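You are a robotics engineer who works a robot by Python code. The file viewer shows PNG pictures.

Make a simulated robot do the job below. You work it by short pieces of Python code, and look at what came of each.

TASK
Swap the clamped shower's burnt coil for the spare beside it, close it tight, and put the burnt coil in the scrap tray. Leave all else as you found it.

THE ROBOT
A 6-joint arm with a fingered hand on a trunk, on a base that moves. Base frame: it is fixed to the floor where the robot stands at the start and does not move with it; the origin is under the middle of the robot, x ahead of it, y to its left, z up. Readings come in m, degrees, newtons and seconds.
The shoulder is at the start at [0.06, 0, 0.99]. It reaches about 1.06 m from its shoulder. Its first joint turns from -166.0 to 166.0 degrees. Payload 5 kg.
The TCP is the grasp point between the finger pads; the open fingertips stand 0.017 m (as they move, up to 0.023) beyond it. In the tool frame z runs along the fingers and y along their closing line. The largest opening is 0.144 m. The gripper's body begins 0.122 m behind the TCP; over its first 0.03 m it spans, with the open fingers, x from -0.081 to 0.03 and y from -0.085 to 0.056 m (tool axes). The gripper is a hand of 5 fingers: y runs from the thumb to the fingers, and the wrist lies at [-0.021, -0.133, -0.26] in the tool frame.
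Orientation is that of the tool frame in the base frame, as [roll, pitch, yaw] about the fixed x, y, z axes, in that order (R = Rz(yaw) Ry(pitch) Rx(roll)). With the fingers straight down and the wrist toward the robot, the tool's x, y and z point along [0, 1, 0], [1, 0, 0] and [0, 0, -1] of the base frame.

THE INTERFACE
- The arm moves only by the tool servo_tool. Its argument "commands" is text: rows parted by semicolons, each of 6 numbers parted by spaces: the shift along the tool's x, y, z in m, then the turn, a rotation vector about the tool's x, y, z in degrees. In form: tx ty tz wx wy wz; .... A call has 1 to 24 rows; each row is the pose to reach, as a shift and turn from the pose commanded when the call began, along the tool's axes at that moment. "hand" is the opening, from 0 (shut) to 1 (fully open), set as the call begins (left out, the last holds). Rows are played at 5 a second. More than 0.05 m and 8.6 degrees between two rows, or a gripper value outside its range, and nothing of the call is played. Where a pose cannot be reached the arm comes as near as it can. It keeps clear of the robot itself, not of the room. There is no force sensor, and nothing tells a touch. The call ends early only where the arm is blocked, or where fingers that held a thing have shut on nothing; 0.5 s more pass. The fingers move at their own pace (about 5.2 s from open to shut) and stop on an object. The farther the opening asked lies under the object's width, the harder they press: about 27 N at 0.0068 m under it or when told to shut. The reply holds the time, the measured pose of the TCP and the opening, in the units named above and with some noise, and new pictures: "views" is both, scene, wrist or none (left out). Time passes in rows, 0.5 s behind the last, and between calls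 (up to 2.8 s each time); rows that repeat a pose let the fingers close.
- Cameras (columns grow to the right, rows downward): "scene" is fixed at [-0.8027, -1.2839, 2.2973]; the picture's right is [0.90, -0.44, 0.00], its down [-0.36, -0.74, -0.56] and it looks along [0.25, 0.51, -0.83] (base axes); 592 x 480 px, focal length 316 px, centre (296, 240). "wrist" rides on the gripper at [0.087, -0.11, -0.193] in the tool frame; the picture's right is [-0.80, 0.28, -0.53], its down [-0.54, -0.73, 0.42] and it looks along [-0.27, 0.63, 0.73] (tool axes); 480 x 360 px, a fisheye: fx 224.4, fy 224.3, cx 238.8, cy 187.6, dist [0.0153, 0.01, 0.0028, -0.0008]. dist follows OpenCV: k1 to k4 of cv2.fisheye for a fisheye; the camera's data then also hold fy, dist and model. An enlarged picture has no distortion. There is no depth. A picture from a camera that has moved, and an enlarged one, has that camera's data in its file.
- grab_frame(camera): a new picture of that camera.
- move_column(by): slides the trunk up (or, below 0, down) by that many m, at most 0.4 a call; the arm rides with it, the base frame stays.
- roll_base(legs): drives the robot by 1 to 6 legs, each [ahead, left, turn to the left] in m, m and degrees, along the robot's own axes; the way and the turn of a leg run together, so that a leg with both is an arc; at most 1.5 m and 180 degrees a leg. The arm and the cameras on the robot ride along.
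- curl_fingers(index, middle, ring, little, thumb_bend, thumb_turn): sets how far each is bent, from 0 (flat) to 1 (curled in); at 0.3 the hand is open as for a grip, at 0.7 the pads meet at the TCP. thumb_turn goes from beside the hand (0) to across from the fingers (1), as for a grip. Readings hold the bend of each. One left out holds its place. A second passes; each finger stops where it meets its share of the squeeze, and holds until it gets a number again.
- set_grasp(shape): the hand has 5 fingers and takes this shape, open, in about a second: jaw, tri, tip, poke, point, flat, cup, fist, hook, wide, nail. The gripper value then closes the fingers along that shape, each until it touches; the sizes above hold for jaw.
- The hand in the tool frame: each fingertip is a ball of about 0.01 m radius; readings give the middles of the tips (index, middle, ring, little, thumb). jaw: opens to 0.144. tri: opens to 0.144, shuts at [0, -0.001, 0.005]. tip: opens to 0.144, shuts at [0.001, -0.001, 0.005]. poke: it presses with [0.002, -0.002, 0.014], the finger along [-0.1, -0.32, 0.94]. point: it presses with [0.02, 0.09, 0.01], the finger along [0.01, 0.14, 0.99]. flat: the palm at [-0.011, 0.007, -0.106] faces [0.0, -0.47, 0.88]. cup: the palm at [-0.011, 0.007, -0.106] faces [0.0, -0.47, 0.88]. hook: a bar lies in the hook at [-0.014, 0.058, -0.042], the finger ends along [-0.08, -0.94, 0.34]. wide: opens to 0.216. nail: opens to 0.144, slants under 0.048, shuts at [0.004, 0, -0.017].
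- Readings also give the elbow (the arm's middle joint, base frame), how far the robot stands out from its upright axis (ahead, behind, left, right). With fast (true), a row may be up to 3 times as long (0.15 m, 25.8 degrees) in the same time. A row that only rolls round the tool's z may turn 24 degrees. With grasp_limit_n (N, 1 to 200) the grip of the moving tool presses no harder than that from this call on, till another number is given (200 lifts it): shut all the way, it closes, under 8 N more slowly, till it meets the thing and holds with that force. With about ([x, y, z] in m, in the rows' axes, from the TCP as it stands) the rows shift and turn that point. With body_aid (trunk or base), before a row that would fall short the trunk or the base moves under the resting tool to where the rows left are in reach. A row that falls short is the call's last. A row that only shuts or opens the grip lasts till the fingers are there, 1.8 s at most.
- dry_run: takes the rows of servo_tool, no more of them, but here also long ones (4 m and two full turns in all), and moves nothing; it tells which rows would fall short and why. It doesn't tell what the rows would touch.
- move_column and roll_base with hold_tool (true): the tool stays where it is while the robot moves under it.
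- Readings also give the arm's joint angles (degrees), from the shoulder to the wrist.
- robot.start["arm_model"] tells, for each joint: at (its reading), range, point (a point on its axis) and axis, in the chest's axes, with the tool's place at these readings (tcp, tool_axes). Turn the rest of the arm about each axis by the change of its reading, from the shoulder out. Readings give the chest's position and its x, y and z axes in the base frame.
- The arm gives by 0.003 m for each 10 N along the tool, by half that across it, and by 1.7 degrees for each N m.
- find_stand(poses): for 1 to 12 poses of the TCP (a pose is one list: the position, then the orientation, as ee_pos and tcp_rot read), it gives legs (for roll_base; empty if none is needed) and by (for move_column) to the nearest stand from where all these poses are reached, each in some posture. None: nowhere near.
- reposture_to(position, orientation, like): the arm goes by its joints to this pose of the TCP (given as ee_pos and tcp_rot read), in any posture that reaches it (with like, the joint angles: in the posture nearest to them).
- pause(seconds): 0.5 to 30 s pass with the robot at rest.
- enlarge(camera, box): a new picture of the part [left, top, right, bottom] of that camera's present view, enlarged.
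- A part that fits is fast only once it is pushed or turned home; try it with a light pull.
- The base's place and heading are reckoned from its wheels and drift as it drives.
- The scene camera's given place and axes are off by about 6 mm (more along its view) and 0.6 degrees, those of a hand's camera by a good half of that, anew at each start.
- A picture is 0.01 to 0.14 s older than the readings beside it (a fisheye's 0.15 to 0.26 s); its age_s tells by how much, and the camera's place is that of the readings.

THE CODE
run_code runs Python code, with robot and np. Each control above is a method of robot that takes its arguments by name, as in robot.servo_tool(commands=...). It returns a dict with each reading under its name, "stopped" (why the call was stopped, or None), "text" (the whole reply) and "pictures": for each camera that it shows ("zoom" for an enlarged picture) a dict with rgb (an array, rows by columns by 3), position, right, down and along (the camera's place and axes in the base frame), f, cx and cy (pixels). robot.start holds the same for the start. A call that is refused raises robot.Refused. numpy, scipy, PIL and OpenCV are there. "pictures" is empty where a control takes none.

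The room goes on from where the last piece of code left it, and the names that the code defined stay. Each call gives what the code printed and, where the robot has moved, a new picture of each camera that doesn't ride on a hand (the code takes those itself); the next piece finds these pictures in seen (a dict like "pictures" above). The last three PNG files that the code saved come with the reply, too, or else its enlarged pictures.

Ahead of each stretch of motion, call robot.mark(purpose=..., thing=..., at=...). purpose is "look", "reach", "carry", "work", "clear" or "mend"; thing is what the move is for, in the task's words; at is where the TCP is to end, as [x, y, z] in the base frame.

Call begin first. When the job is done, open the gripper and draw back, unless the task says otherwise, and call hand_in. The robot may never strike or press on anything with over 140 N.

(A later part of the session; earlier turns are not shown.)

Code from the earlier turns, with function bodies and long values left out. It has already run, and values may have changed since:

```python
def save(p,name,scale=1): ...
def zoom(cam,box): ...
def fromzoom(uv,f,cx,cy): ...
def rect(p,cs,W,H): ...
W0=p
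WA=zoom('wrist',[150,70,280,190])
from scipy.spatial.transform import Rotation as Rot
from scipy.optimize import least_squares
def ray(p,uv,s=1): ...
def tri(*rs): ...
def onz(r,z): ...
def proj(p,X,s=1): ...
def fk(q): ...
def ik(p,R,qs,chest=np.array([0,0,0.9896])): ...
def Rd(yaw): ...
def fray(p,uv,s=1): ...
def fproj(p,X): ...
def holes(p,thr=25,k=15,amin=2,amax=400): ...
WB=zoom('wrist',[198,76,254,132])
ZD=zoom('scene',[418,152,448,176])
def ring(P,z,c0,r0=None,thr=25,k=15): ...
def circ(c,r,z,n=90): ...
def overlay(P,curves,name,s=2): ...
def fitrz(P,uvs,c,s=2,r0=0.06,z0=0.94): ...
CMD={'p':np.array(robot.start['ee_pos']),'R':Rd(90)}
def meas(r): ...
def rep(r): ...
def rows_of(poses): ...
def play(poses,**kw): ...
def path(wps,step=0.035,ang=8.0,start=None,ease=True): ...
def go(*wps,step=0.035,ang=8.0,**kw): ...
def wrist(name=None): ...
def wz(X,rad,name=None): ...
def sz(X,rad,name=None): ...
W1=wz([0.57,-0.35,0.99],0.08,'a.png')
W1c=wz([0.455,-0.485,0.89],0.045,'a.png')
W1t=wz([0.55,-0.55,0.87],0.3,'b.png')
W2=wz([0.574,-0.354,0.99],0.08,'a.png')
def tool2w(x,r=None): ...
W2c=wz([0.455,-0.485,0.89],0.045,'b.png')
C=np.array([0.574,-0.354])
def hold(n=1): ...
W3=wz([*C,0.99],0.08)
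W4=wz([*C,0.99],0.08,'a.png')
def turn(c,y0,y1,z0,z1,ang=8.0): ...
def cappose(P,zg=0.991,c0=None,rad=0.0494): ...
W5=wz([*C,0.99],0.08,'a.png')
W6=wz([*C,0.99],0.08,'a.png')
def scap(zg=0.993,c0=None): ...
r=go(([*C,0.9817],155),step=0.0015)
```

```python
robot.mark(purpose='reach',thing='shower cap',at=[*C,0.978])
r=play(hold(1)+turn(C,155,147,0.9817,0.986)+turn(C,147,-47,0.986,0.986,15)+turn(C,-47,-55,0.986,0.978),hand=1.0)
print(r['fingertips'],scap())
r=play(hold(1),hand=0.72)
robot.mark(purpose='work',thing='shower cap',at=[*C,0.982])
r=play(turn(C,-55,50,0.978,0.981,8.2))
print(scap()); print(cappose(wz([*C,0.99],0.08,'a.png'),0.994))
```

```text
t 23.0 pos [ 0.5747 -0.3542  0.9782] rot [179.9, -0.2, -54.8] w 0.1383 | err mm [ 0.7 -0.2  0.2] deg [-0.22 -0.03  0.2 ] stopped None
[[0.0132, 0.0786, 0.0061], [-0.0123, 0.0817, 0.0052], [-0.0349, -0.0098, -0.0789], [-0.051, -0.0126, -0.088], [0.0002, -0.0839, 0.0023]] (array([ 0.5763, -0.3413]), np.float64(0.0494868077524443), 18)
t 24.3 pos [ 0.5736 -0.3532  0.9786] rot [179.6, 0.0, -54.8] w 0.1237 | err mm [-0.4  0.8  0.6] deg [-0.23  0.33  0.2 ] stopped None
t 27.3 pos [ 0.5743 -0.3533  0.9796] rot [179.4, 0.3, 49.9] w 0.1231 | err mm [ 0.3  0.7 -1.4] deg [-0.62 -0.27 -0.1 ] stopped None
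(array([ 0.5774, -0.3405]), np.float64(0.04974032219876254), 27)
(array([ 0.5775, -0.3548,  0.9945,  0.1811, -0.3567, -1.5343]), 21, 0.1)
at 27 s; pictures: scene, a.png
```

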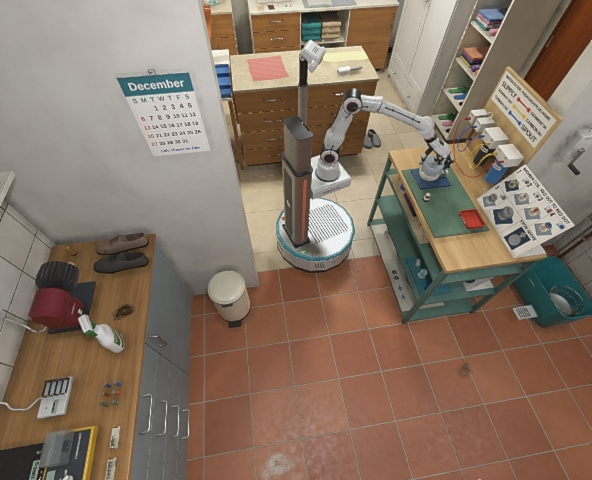

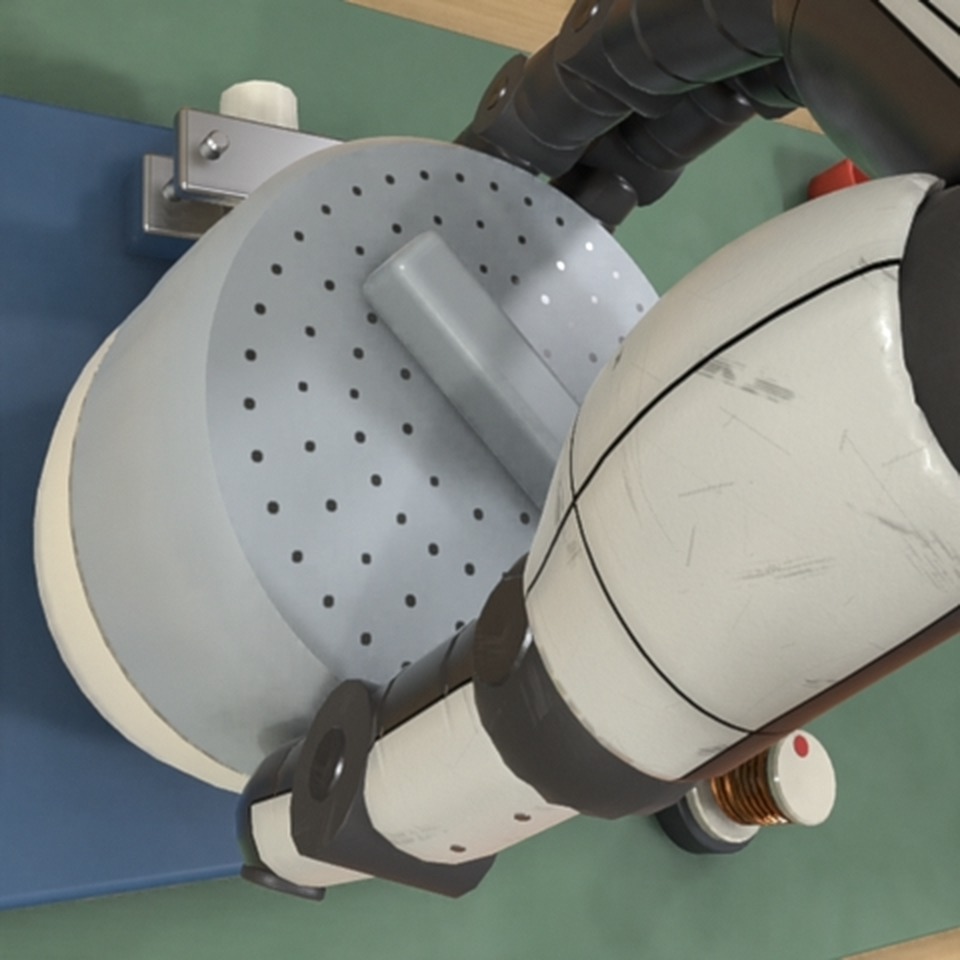

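```python
W7c=wz([0.455,-0.485,0.89],0.045); R7=r
r=play(turn(C,50,155,0.981,0.9835,8.2))
print(scap()); print(cappose(wz([*C,0.99],0.08,'a.png'),0.995)); S=sz([*C,0.97],0.11,'b.png')
```

```text
t 30.3 pos [ 0.5743 -0.3547  0.9817] rot [179.5, 0.1, 154.6] w 0.1242 | err mm [ 0.3 -0.7 -1.8] deg [ 0.41 -0.3  -0.4 ] stopped None
(array([ 0.5785, -0.3398]), np.float64(0.04984284267070801), 27)
(array([ 0.5758, -0.3521,  0.9936,  0.1828,  0.3755,  3.199 ]), 22, 0.12)
at 30 s; pictures: scene, a.png, b.png
```

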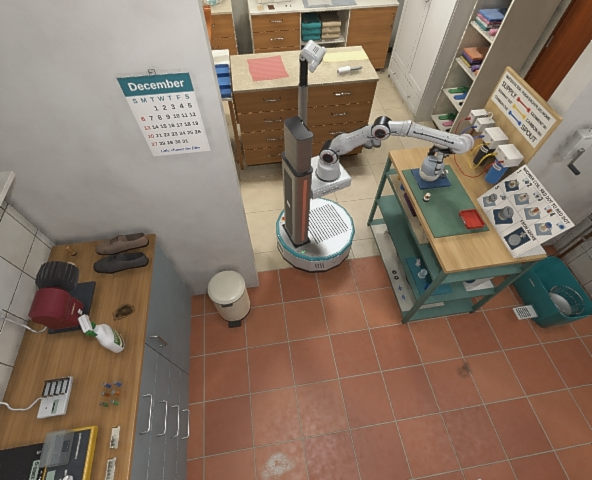

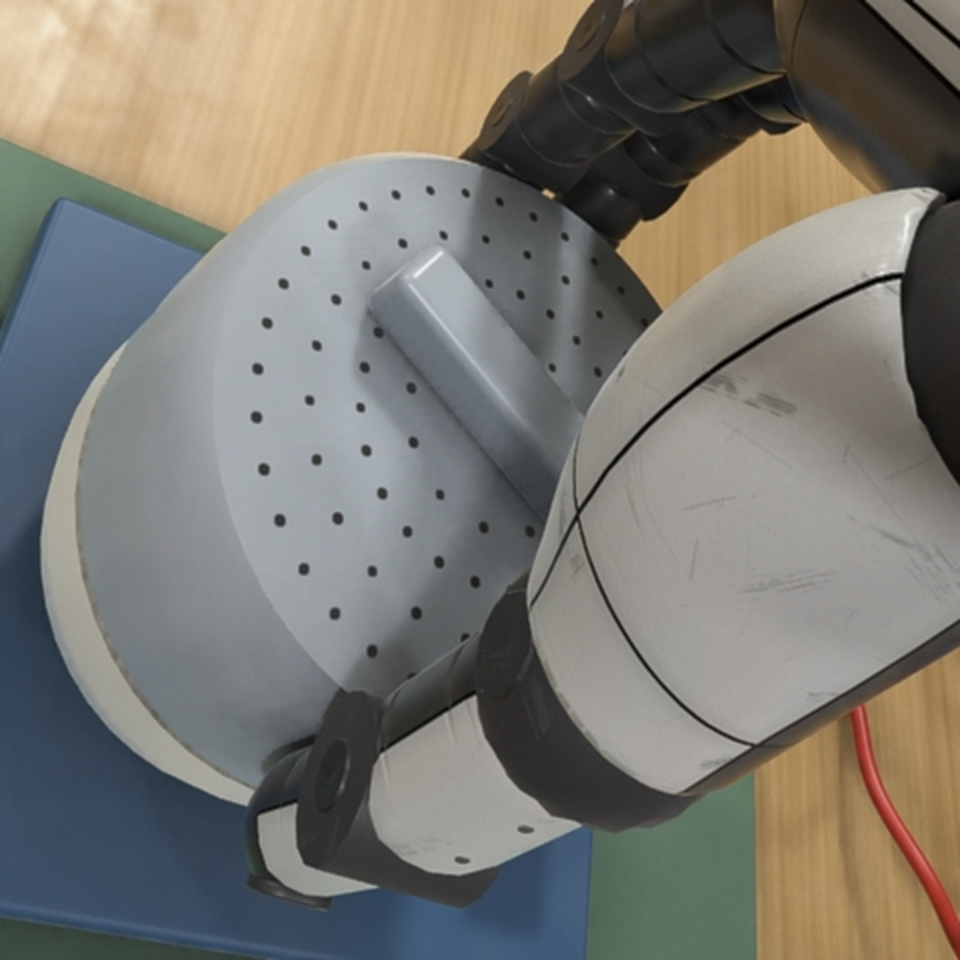

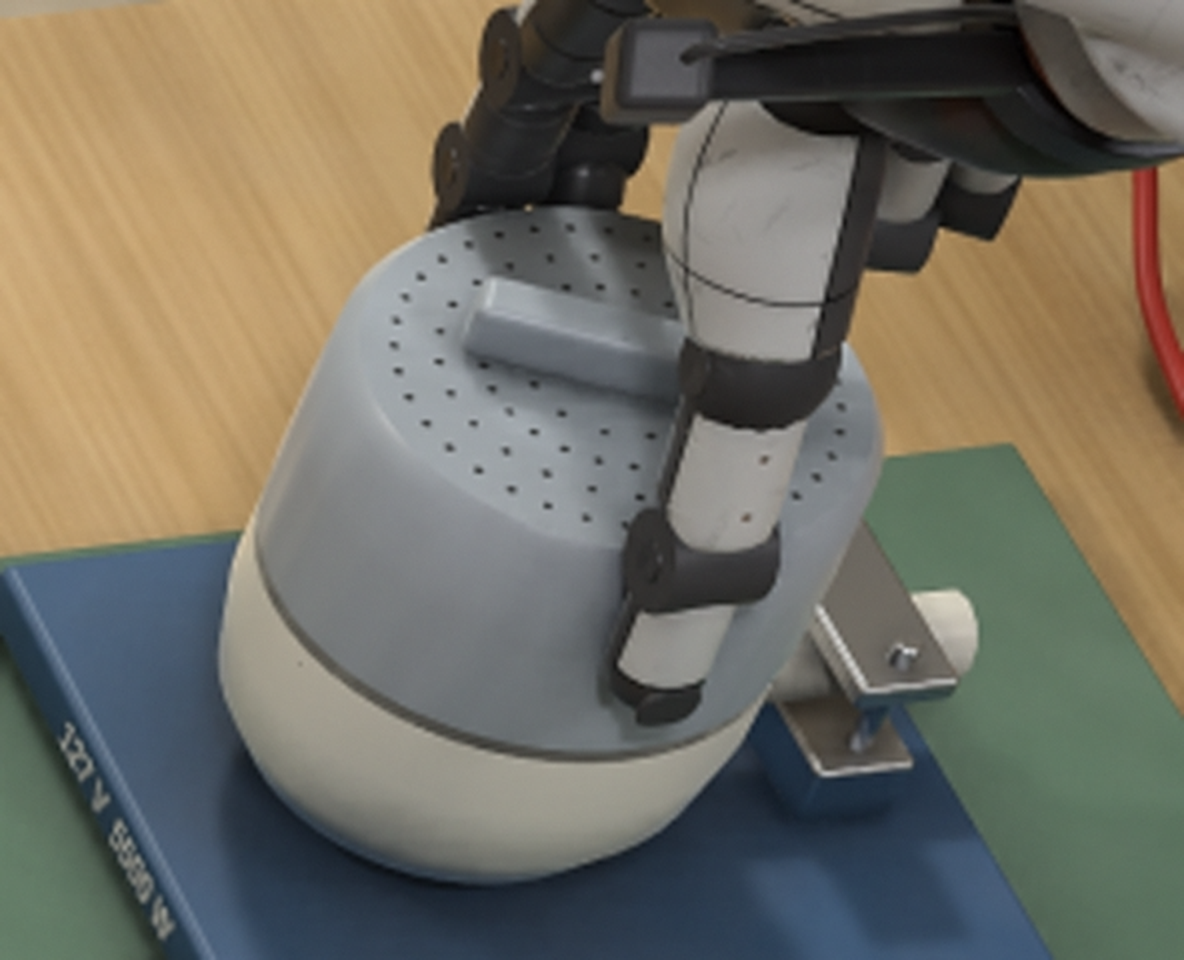

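```python
robot.mark(purpose='reach',thing='shower cap',at=[*C,0.978])
r=play(hold(1)+turn(C,155,147,0.9835,0.988)+turn(C,147,-47,0.988,0.988,15)+turn(C,-47,-55,0.988,0.978),hand=1.0)
print(r['fingertips'],scap()); print(cappose(wz([*C,0.99],0.08),0.995))
r=play(hold(1),hand=0.72)
robot.mark(purpose='work',thing='shower cap',at=[*C,0.983])
r=play(turn(C,-55,80,0.978,0.983,8.2))
print(scap()); print(cappose(wz([*C,0.99],0.08,'a.png'),0.996)); S=sz([*C,0.97],0.11,'b.png')
```

```text
t 35.3 pos [ 0.5725 -0.354   0.9788] rot [180.0, 0.0, -55.3] w 0.1404 | err mm [-1.5  0.   0.8] deg [-0.  -0.  -0.3] stopped None
[[0.0116, 0.08, 0.0055], [-0.0133, 0.0819, 0.0059], [-0.0349, -0.01, -0.0778], [-0.0525, -0.0123, -0.0866], [0.001, -0.0822, 0.0038]] (array([ 0.5782, -0.3401]), np.float64(0.04957493382459107), 16)
(array([ 0.5725, -0.3543,  0.9948, -0.2187,  0.4185,  3.1071]), 22, 0.07)
t 36.6 pos [ 0.5737 -0.3522  0.9776] rot [179.7, 0.3, -55.0] w 0.1195 | err mm [-0.3  1.8 -0.4] deg [0.07 0.42 0.  ] stopped None
t 40.4 pos [ 0.5742 -0.3542  0.9786] rot [179.8, 0.3, 79.8] w 0.1205 | err mm [ 0.2 -0.2 -4.4] deg [-0.33 -0.14 -0.2 ] stopped None
(array([ 0.5796, -0.3391]), np.float64(0.049848344904167216), 20)
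(array([ 0.5768, -0.3533,  0.9954,  0.3731, -0.3211, -1.6993]), 22, 0.07)
at 40 s; pictures: scene, a.png, b.png
```

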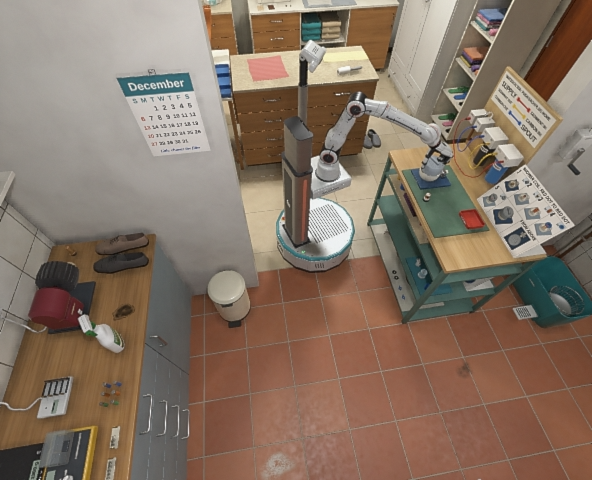

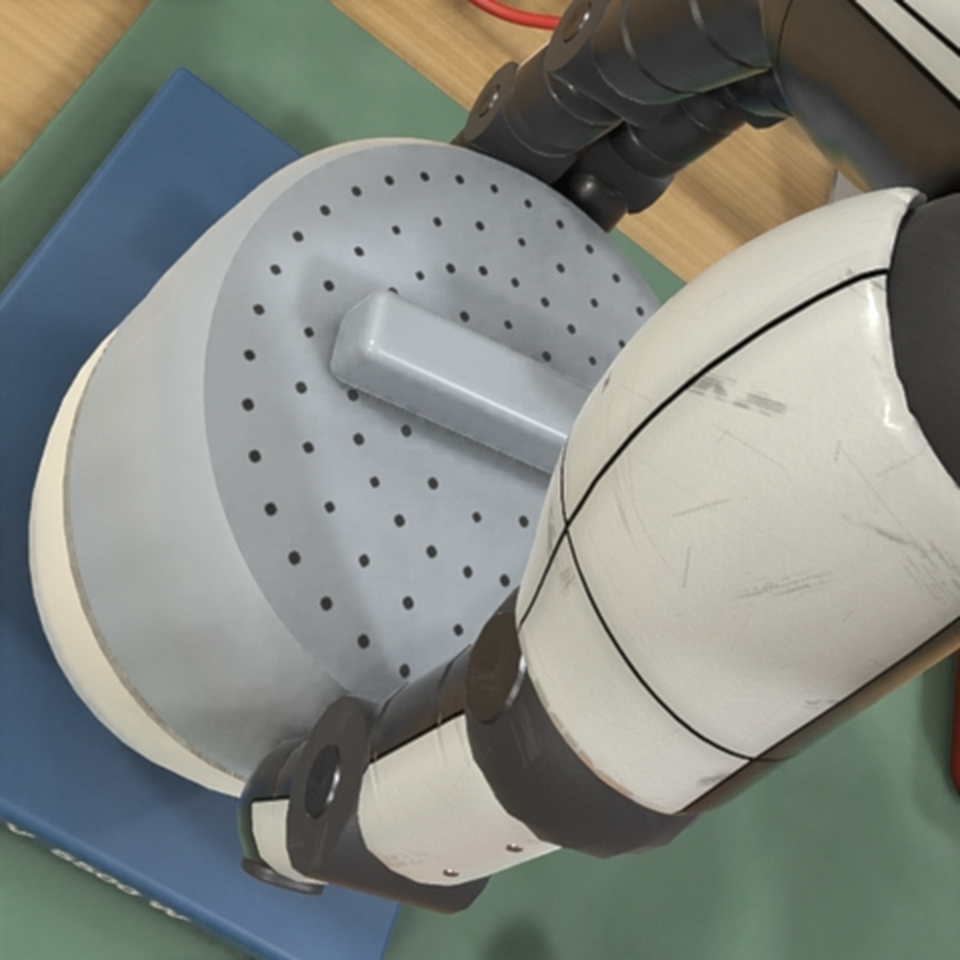

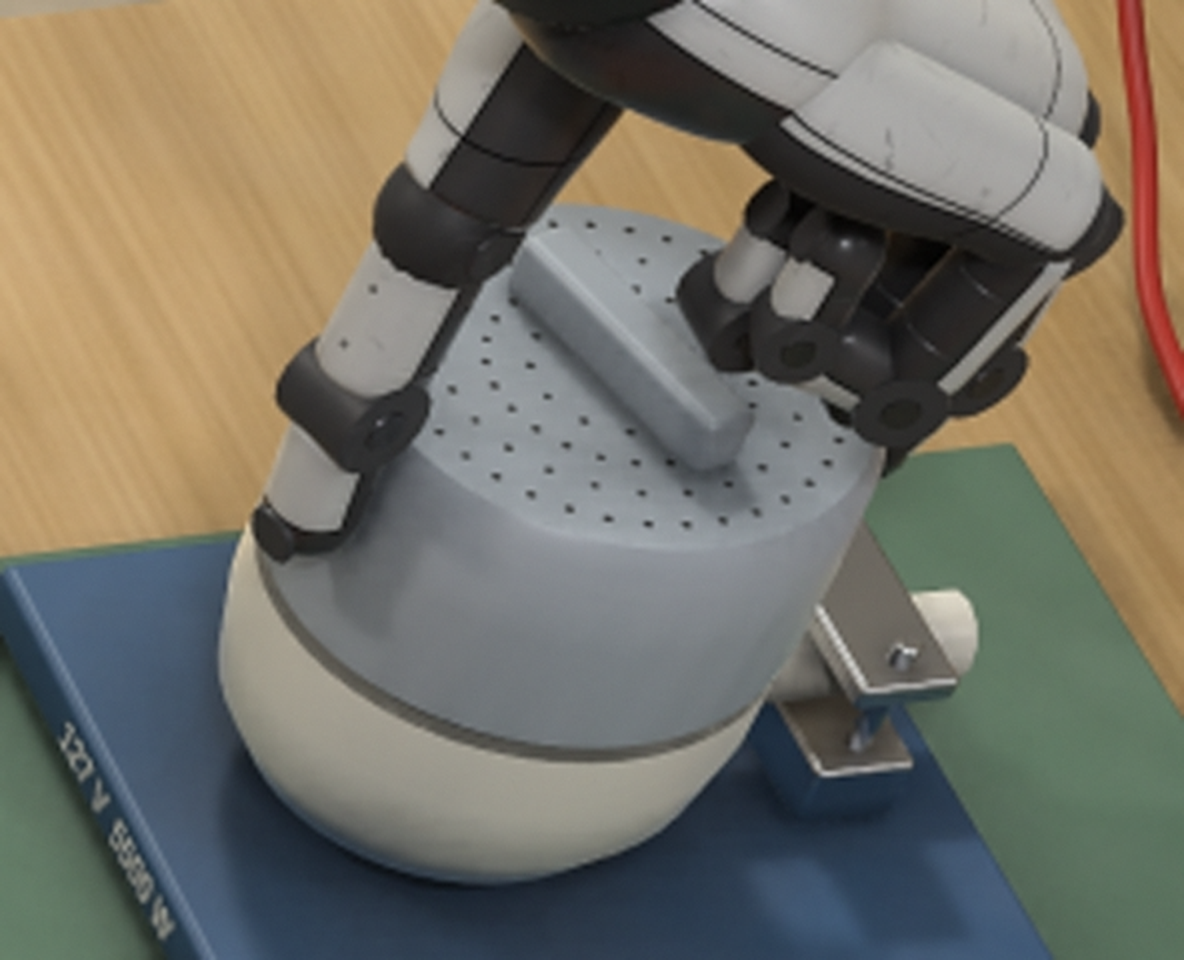

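```python
r=play(turn(C,80,155,0.983,0.983,8.2))
print(scap()); print(cappose(wz([*C,0.99],0.08),0.996)); S=sz([*C,0.97],0.11); save(S,'b.png')
```

```text
t 42.8 pos [ 0.5735 -0.3551  0.9807] rot [179.6, 0.5, 154.9] w 0.1214 | err mm [-0.5 -1.1 -2.3] deg [ 0.15 -0.62 -0.1 ] stopped None
(array([ 0.5802, -0.3386]), np.float64(0.04982741483441386), 25)
(array([ 0.5765, -0.3524,  0.9972,  0.0305,  0.3507,  3.4318]), 22, 0.07)
at 43 s; pictures: scene, b.png
```

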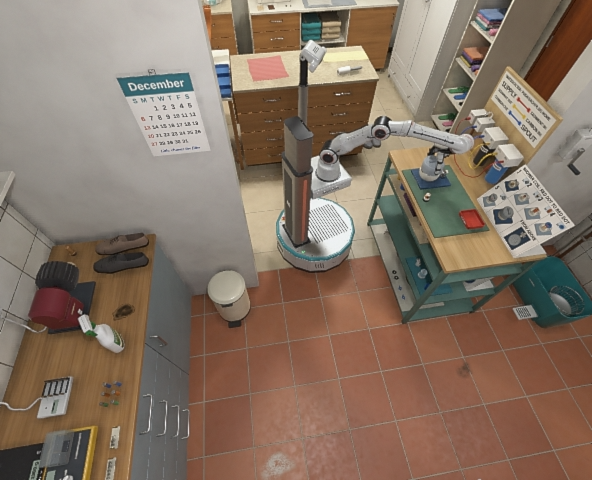

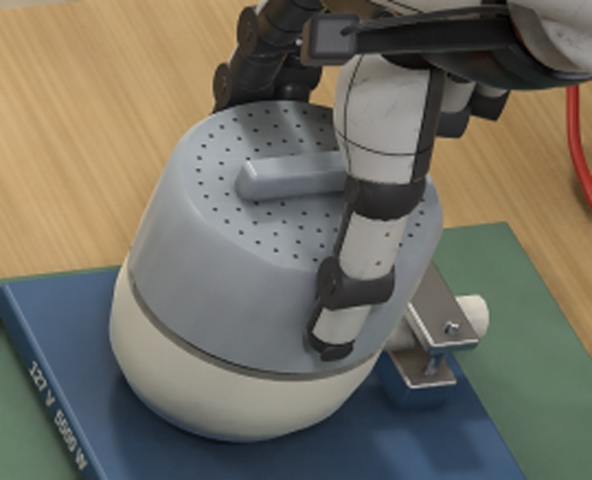

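```python
robot.mark(purpose='reach',thing='shower cap',at=[*C,0.980])
r=play(hold(1)+turn(C,155,147,0.983,0.990)+turn(C,147,-47,0.990,0.990,15)+turn(C,-47,-55,0.990,0.980),hand=1.0)
print(r['fingertips'],scap()); print(cappose(wz([*C,0.99],0.08),0.996))
r=play(hold(1),hand=0.72)
robot.mark(purpose='work',thing='shower cap',at=[*C,0.9845])
r=play(turn(C,-55,65,0.980,0.9845,8.2))
print(scap()); print(cappose(wz([*C,0.99],0.08,'a.png'),0.998)); S=sz([*C,0.97],0.11,'b.png')
```

```text
t 48.2 pos [ 0.5734 -0.3523  0.9797] rot [-179.8, 0.0, -55.0] w 0.1437 | err mm [-0.6  1.7 -0.3] deg [ 0.11 -0.16  0.  ] stopped None
[[0.0122, 0.082, 0.0052], [-0.0117, 0.0826, 0.0045], [-0.0361, -0.0096, -0.079], [-0.0513, -0.012, -0.0886], [0.0002, -0.0833, 0.0035]] (array([ 0.5801, -0.3385]), np.float64(0.04978642612248389), 18)
(array([ 0.573 , -0.3547,  0.997 , -0.043 , -0.0547,  2.7283]), 22, 0.1)
t 49.5 pos [ 0.5738 -0.3522  0.9807] rot [-179.7, 0.1, -55.0] w 0.1172 | err mm [-0.2  1.8  0.7] deg [ 0.25 -0.19 -0.  ] stopped None
t 52.9 pos [ 0.573  -0.3553  0.9848] rot [-179.9, 0.4, 65.1] w 0.1159 | err mm [-1.  -1.3  0.3] deg [-0.32  0.26  0.1 ] stopped None
(array([ 0.5864, -0.3354]), np.float64(0.050229568637074964), 23)
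(array([ 0.5772, -0.3548,  1.0018,  0.2958, -0.386 ,  4.0393]), 22, 0.08)
at 53 s; pictures: scene, a.png, b.png
```

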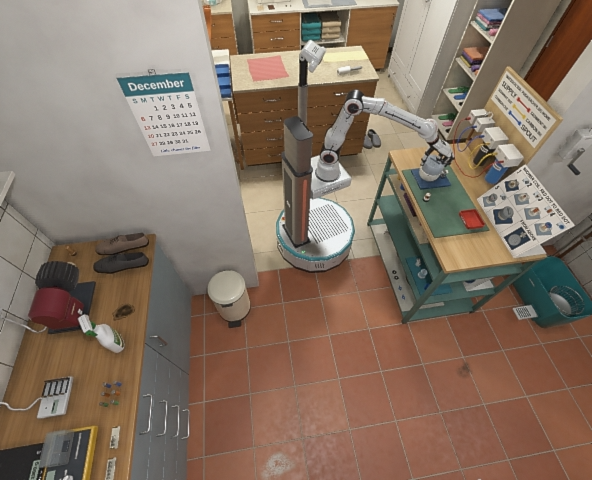

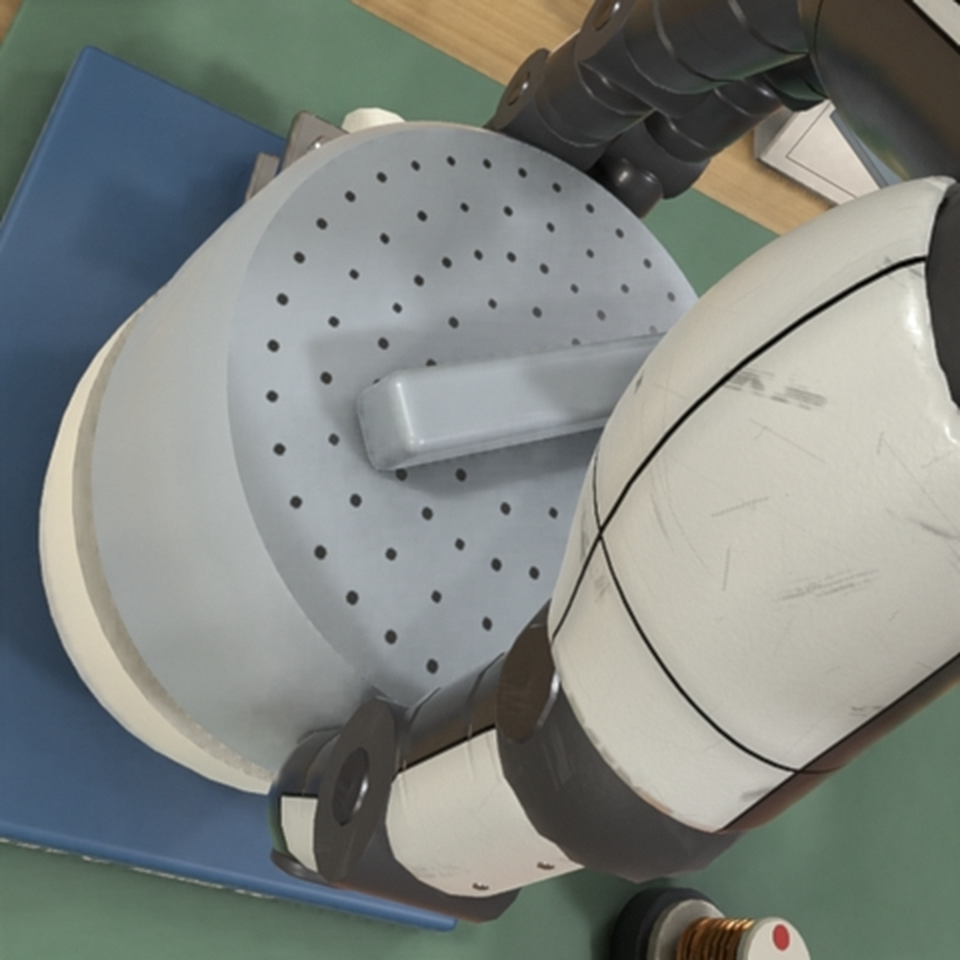

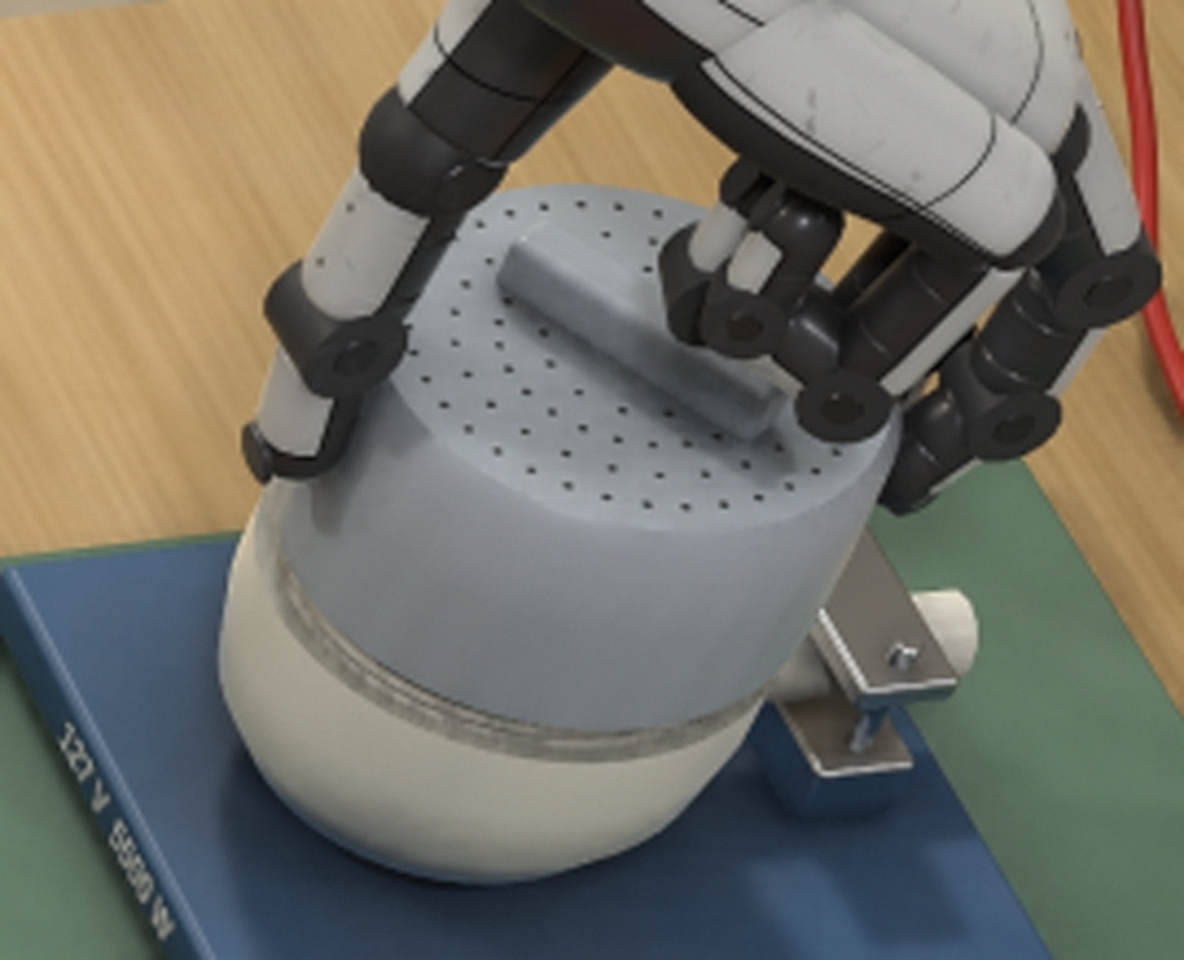

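```python
CAPFREE=dict(p=CMD['p'].copy(),yaw=65,scene=scap())
print('dot',tri(ray(WA,(687,774),2),ray(W1c,(496,336),2),ray(W2c,(437,431),2)))
print('plateFR',tri(ray(WA,(507,689),2),ray(W1,(886,593),2)))
print('plateBR',tri(ray(WA,(720,526),2),ray(W1,(526,70),2)))
print('plateFL',tri(ray(WA,(243,402),2),ray(W1t,(290,847),2)))
print('plateFR bottom',onz(ray(WA,(499,702),2),0.858),onz(ray(WA,(499,702),2),0.862))
print('matFL',tri(ray(WA,(108,433),2),ray(W1t,(301,958),2)))
U=np.array([np.cos(np.radians(-16.7)),np.sin(np.radians(-16.7))]);V=np.array([-U[1],U[0]])
def uv(x): d=np.array(x[:2])-C; return np.array([d@U,d@V])
def xy(u,v): return C+u*U+v*V
for k,px,z in [('tray',(556,349),0.888),('tray',(634,314),0.888),('tray',(687,381),0.888),('tray',(615,415),0.888),('sheet',(427,316),0.855),('matBR',(620,305),0.86),('matFR',(782,528),0.86),('hose',(200,315),0.858)]:
    X=onz(ray(W1t,px,2),z); print(k,X,uv(X))
for px in [(236,160),(425,113)]:
    X=onz(fray(W0,px,2),0.855); print('bench left',X,uv(X))
def circfit(P,pxs,z,s=2):
    a=np.array([onz(ray(P,u,s),z)[:2] for u in pxs]); s_=np.linalg.lstsq(np.c_[2*a,np.ones(len(a))],(a**2).sum(1),rcond=None)[0]
    r=np.sqrt(s_[2]+s_[0]**2+s_[1]**2); return s_[:2],round(float(r),5),round(float(np.std(np.linalg.norm(a-s_[:2],axis=1))),5)
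ct=circfit(W2c,[(470,349),(410,385),(407,425),(450,490),(530,521),(587,470),(560,395)],0.905); print(ct)
print('holder base',fitrz(W2c,[(199,600),(215,660),(270,720),(360,751),(420,742)],ct[0],r0=0.018,z0=0.86))
print('holder top',fitrz(W2c,[(232,560),(250,620),(310,685),(390,708),(460,690)],ct[0],r0=0.018,z0=0.87))
print('flange top',fitrz(W2c,[(270,530),(290,595),(345,650),(420,666),(480,640)],ct[0],r0=0.018,z0=0.87))
print('flange bot',fitrz(W2c,[(260,550),(280,615),(340,672),(410,687),(465,668)],ct[0],r0=0.018,z0=0.87))
```

```text
dot (array([ 0.4677, -0.4914,  0.9023]), [0.001, 0.0016, 0.0007])
plateFR (array([ 0.4804, -0.4112,  0.8678]), [0.0016, 0.0016])
plateBR (array([ 0.6677, -0.4667,  0.8705]), [0.0015, 0.0015])
plateFL (array([ 0.5279, -0.2523,  0.8692]), [0.0019, 0.0019])
plateFR bottom [ 0.4796 -0.4107  0.858 ] [ 0.4758 -0.4101  0.862 ]
matFL (array([ 0.484 , -0.218 ,  0.8507]), [0.0017, 0.0017])
tray [ 0.6447 -0.6582  0.888 ] [ 0.1552 -0.2711]
tray [ 0.6226 -0.7808  0.888 ] [ 0.1692 -0.3948]
tray [ 0.5311 -0.7596  0.888 ] [ 0.0754 -0.4008]
tray [ 0.5619 -0.6463  0.888 ] [ 0.0724 -0.2834]
sheet [ 0.7469 -0.61    0.855 ] [ 0.2392 -0.1955]
matBR [ 0.6461 -0.8116  0.86  ] [ 0.2005 -0.4175]
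matFR [ 0.3403 -0.7202  0.86  ] [-0.1186 -0.4179]
hose [ 0.8263 -0.4667  0.858 ] [ 0.274  -0.0354]
bench left [ 0.5197 -0.027   0.855 ] [-0.146   0.2976]
bench left [ 0.9987 -0.1681  0.855 ] [0.3534 0.3001]
(array([ 0.4621, -0.4873]), 0.01155, 0.00017)
holder base (array([0.0188, 0.8573]), array([-0.0002,  0.0002,  0.    , -0.0002,  0.0001]))
holder top (array([0.0174, 0.8664]), array([ 0.0003,  0.0001,  0.0001, -0.0004, -0.    ]))
flange top (array([0.0149, 0.8729]), array([ 0.0005,  0.    ,  0.    , -0.0005, -0.0001]))
flange bot (array([0.0158, 0.8699]), array([-0.0003, -0.0001,  0.0002,  0.    ,  0.0001]))
at 53 s; pictures: 112_zoom.png
```

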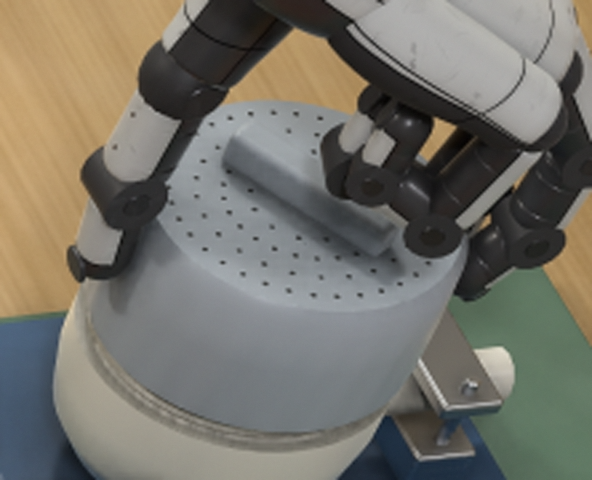

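```python
CAPP=xy(-0.01,0.195); print(CAPP)
robot.mark(purpose='carry',thing='shower cap',at=[*CAPP,0.880])
r=go(([*C,1.0],65,0.006),([*C,1.045],65,0.016),([*xy(0,0.03),1.055],65),([*xy(-0.007,0.14),1.05],65),([*xy(-0.01,0.185),1.01],65),([*CAPP,0.95],65),([*CAPP,0.892],65,0.02))
wrist('w.png'); P=wz([*CAPP,0.90],0.085,'a.png'); print(cappose(P,0.909,CAPP)); sz([*xy(0,0.08),0.93],0.15,'b.png');
```

```text
[ 0.6205 -0.1644]
t 57.0 pos [ 0.6187 -0.1626  0.8925] rot [-179.9, -0.1, 65.1] w 0.1173 | err mm [-1.8  1.8  0.5] deg [0.13 0.05 0.1 ] stopped None
(array([ 0.6223, -0.1634,  0.9081,  0.7478, -0.8347,  3.4857]), 23, 0.07)
at 57 s; pictures: scene, w.png, a.png, b.png
```

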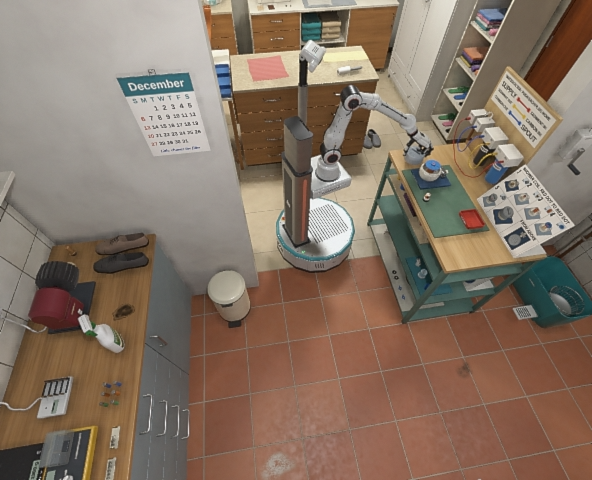

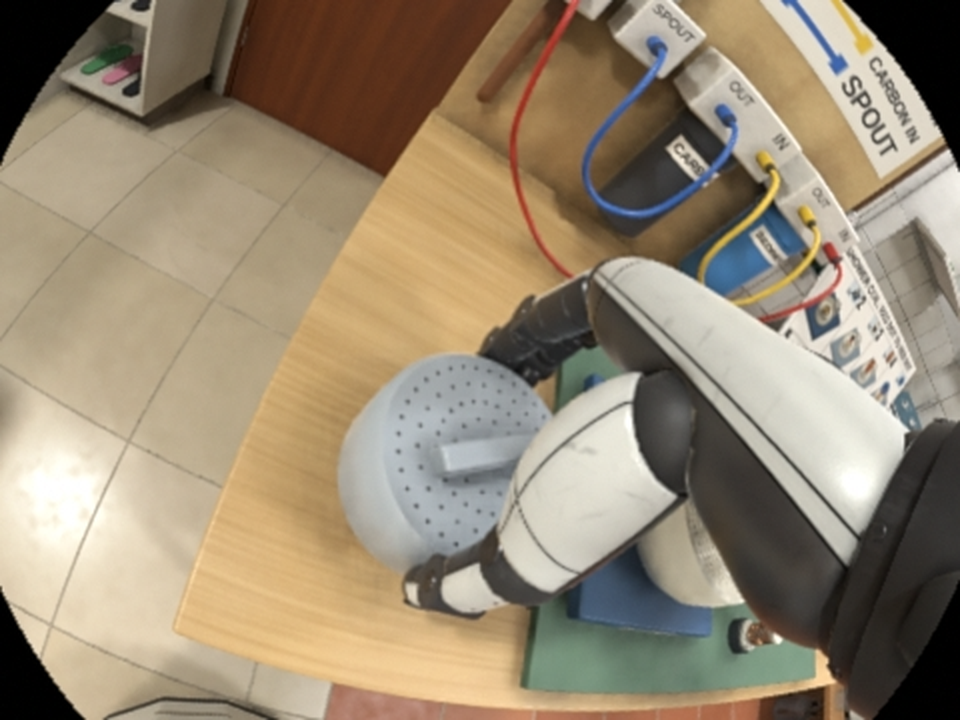

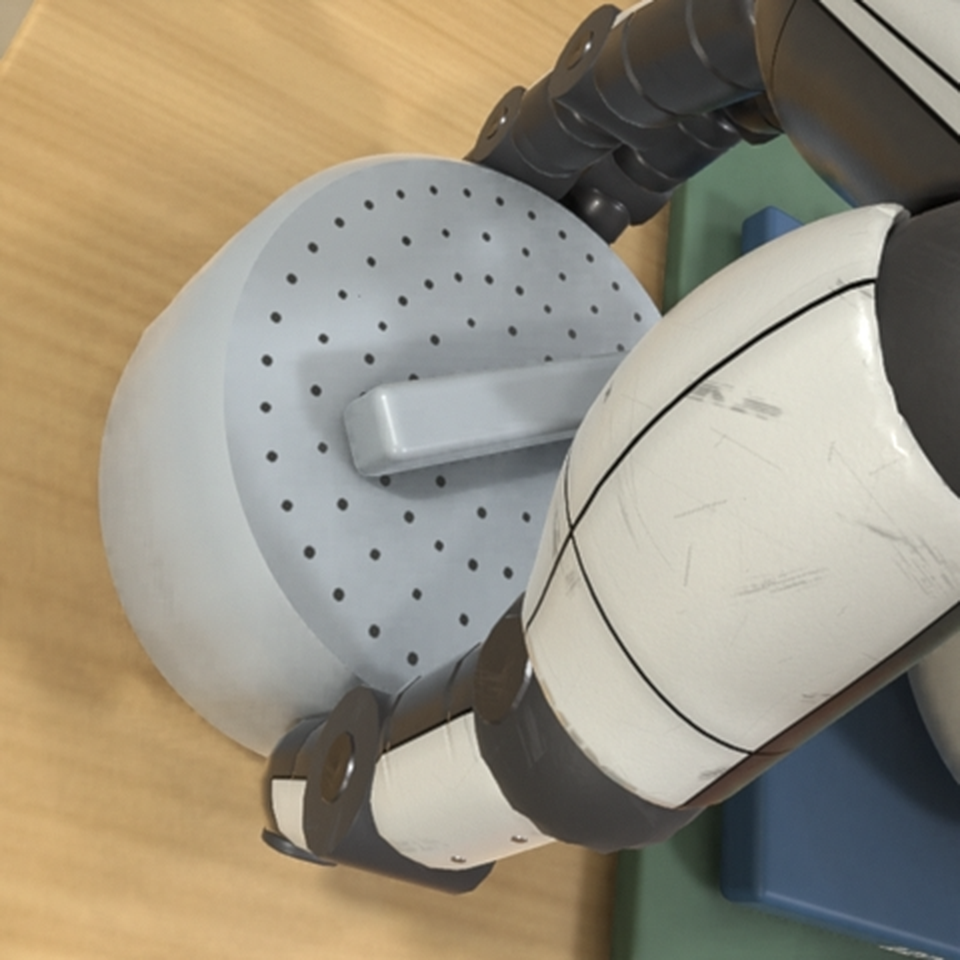

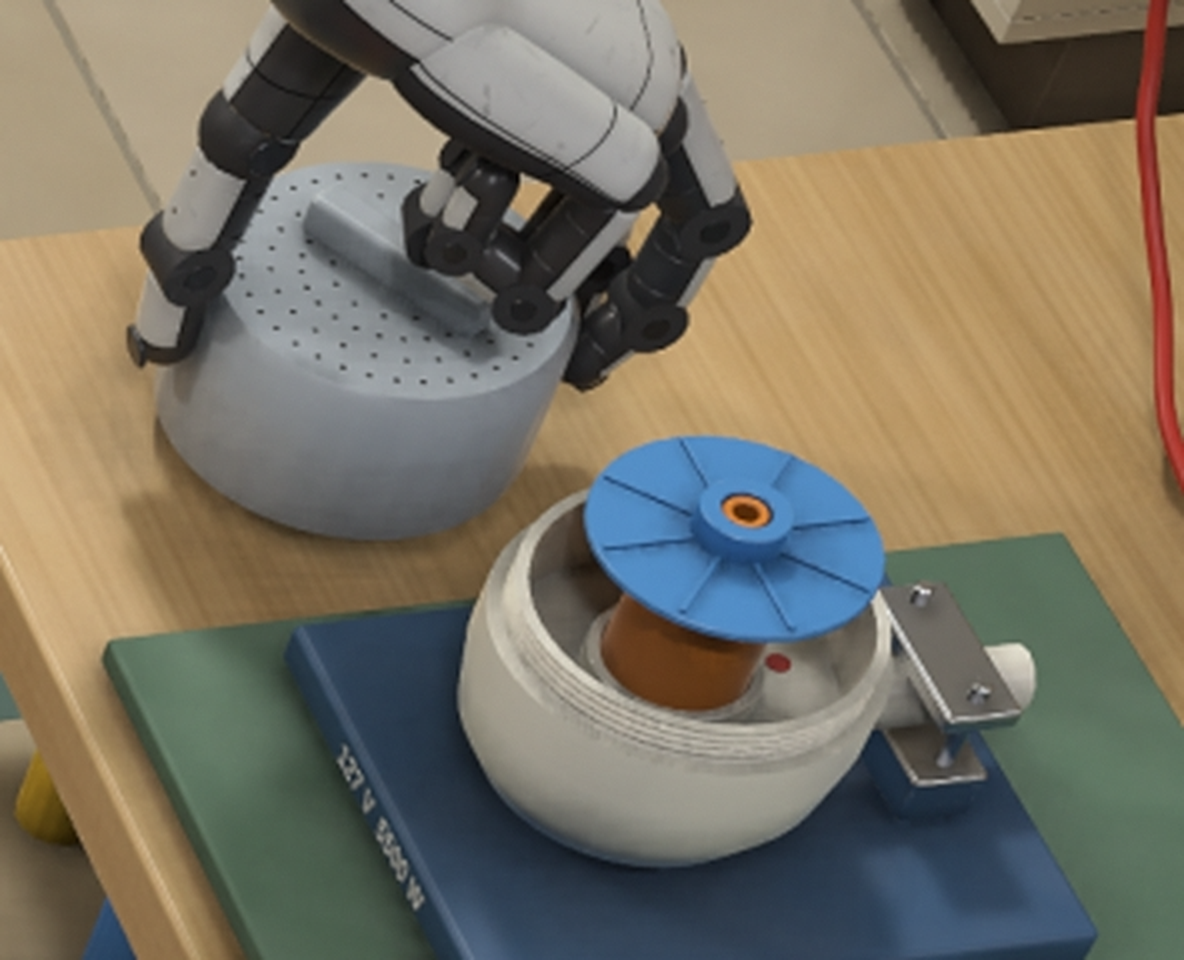

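```python
s0=scap(0.905,CAPP)
r=go(([*CAPP,0.8805],65,0.004))
print(s0,scap(0.905,CAPP))
P=wz([*CAPP,0.89],0.085); print(cappose(P,0.898,CAPP)); sz([*CAPP,0.88],0.10,'b.png');
SD=sz([*C,0.96],0.085,'a.png')
```

```text
t 58.0 pos [ 0.619  -0.1641  0.88  ] rot [-179.9, -0.1, 64.8] w 0.1173 | err mm [-1.5  0.3 -0.5] deg [ 0.13  0.05 -0.2 ] stopped None
(array([ 0.627 , -0.1465]), np.float64(0.05036528136547271), 23) (array([ 0.6154, -0.1563]), np.float64(0.049685676750906245), 25)
(array([ 0.6217, -0.1637,  0.8971,  0.1632, -0.2748,  3.3866]), 22, 0.06)
at 58 s; pictures: scene, b.png, a.png
```

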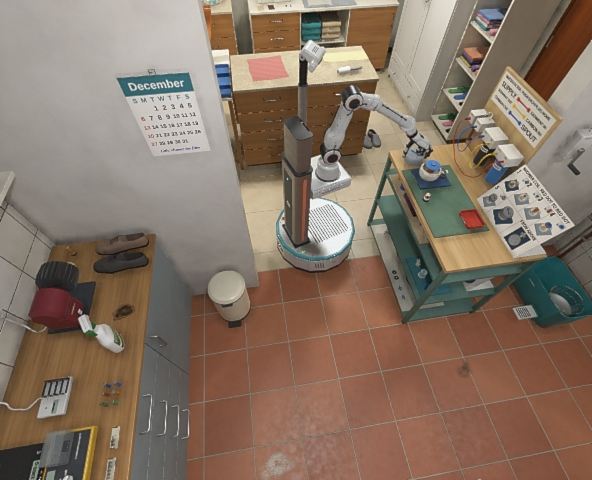

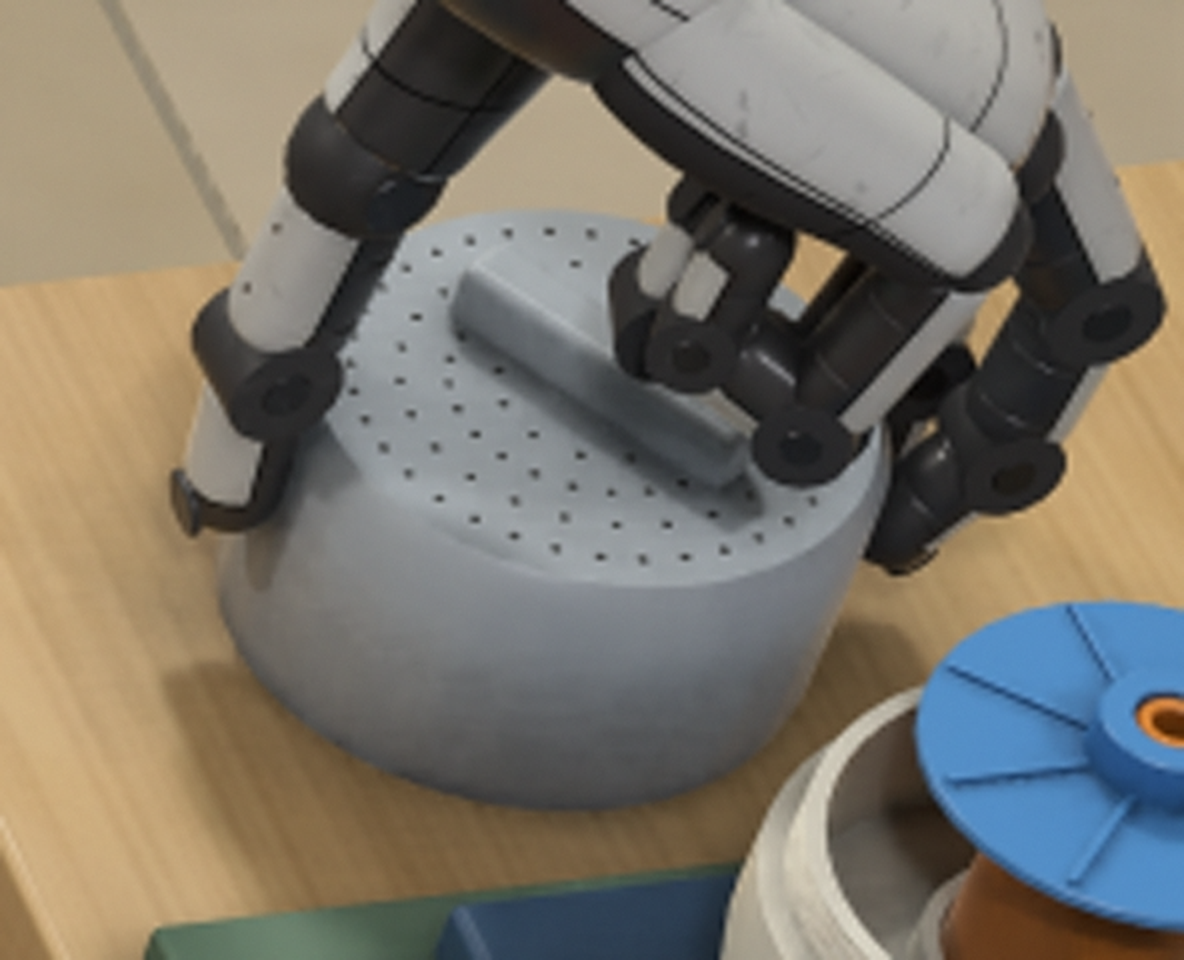

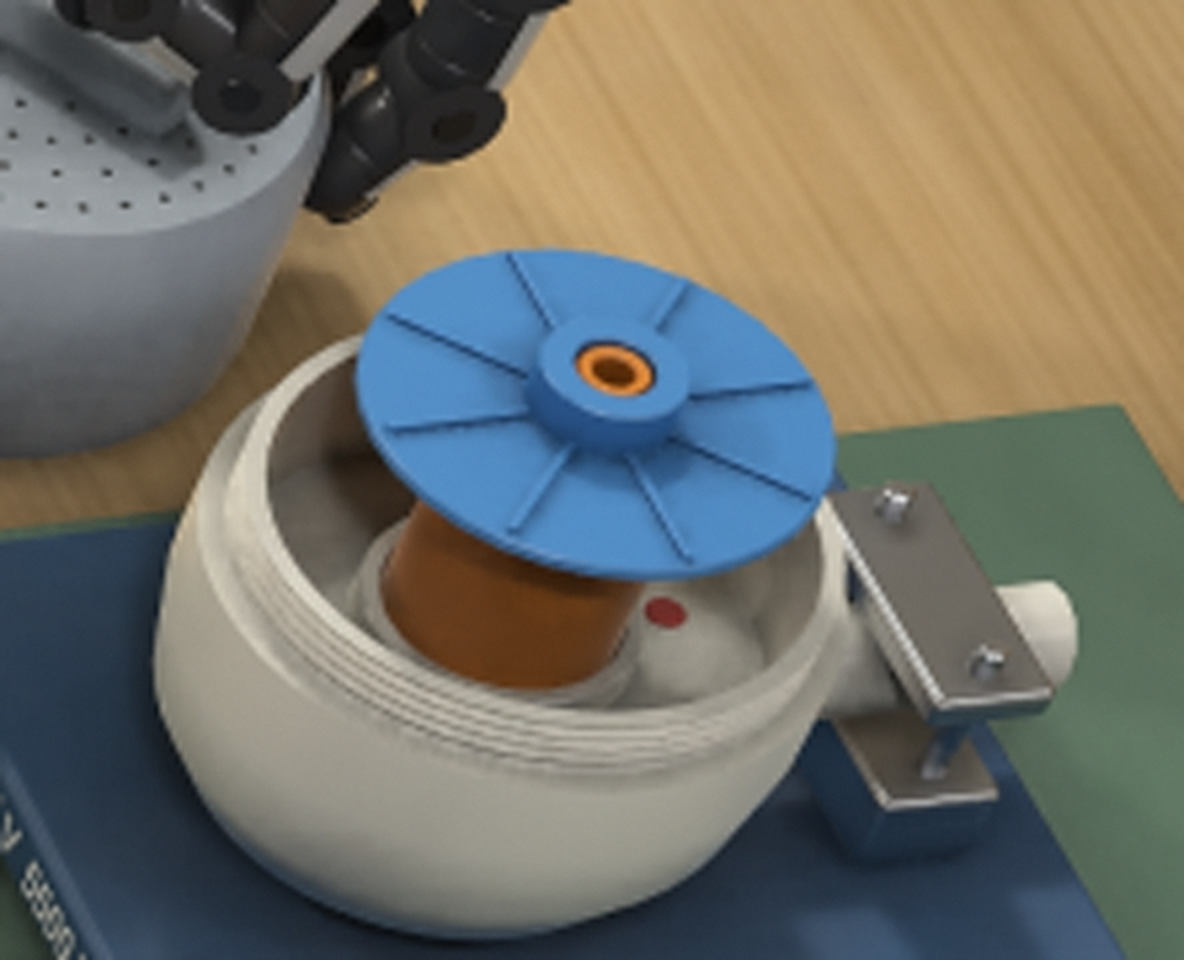

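```python
CS=ring(ZD,0.991,C)[0]; print(CS)
print('disc top',fitrz(SD,[(358,375),(400,290),(540,249),(720,290),(835,440),(780,530),(650,568),(480,515)],CS,r0=0.045,z0=0.975))
print('hub top',fitrz(SD,[(538,360),(560,322),(610,313),(670,340),(690,380),(630,421),(570,405)],CS,r0=0.015,z0=0.985))
print('hub base',fitrz(SD,[(526,392),(545,432),(610,455),(665,440)],CS,r0=0.015,z0=0.975))
print('rim inner',fitrz(SD,[(268,470),(295,385),(330,590),(480,688),(620,712),(760,675),(820,560)],CS,r0=0.055,z0=0.955))
robot.mark(purpose='clear',thing='shower cap',at=[*CAPP,0.96])
r=play(hold(1),hand=1.0)
P=wz([*CAPP,0.89],0.085); CAPREST=cappose(P,0.898,CAPP); print(CAPREST,scap(0.905,CAPP))
robot.mark(purpose='reach',thing='blue disc',at=[*C,0.98])
r=go(([*CAPP,0.95],65),([*xy(-0.01,0.18),1.0],66),([*xy(-0.005,0.12),1.03],68),([*C,1.025],73))
wrist('w.png'); WD=wz([*C,0.96],0.075,'a.png')
```

```text
[ 0.5767 -0.3408]
disc top (array([0.0434, 0.9742]), array([ 0.0011,  0.0002, -0.0007,  0.0005, -0.0001, -0.0007,  0.0009, -0.0011]))
hub top (array([0.0145, 0.983 ]), array([-0.0002,  0.0001,  0.0008, -0.0002, -0.0009, -0.    ,  0.0005]))
hub base (array([0.0136, 0.9737]), array([-0.0004,  0.0002, -0.0001,  0.0003]))
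rim inner (array([0.0521, 0.9462]), array([-0.0002,  0.0015, -0.0017,  0.0003,  0.001 ,  0.0005, -0.0014]))
t 60.3 pos [ 0.6192 -0.164   0.8803] rot [180.0, -0.1, 64.8] w 0.1354 | err mm [-1.3  0.4 -0.2] deg [ 0.09 -0.04 -0.2 ] stopped None
(array([ 0.6205, -0.1633,  0.8965,  0.1623, -0.1177,  3.5037]), 23, 0.06) (array([ 0.614 , -0.1558]), np.float64(0.04947398890409462), 26)
t 63.5 pos [ 0.5742 -0.3532  1.0271] rot [179.9, 0.1, 72.7] w 0.1354 | err mm [0.2 0.8 2.1] deg [-0.13 -0.07 -0.3 ] stopped None
at 64 s; pictures: scene, w.png, a.png
```

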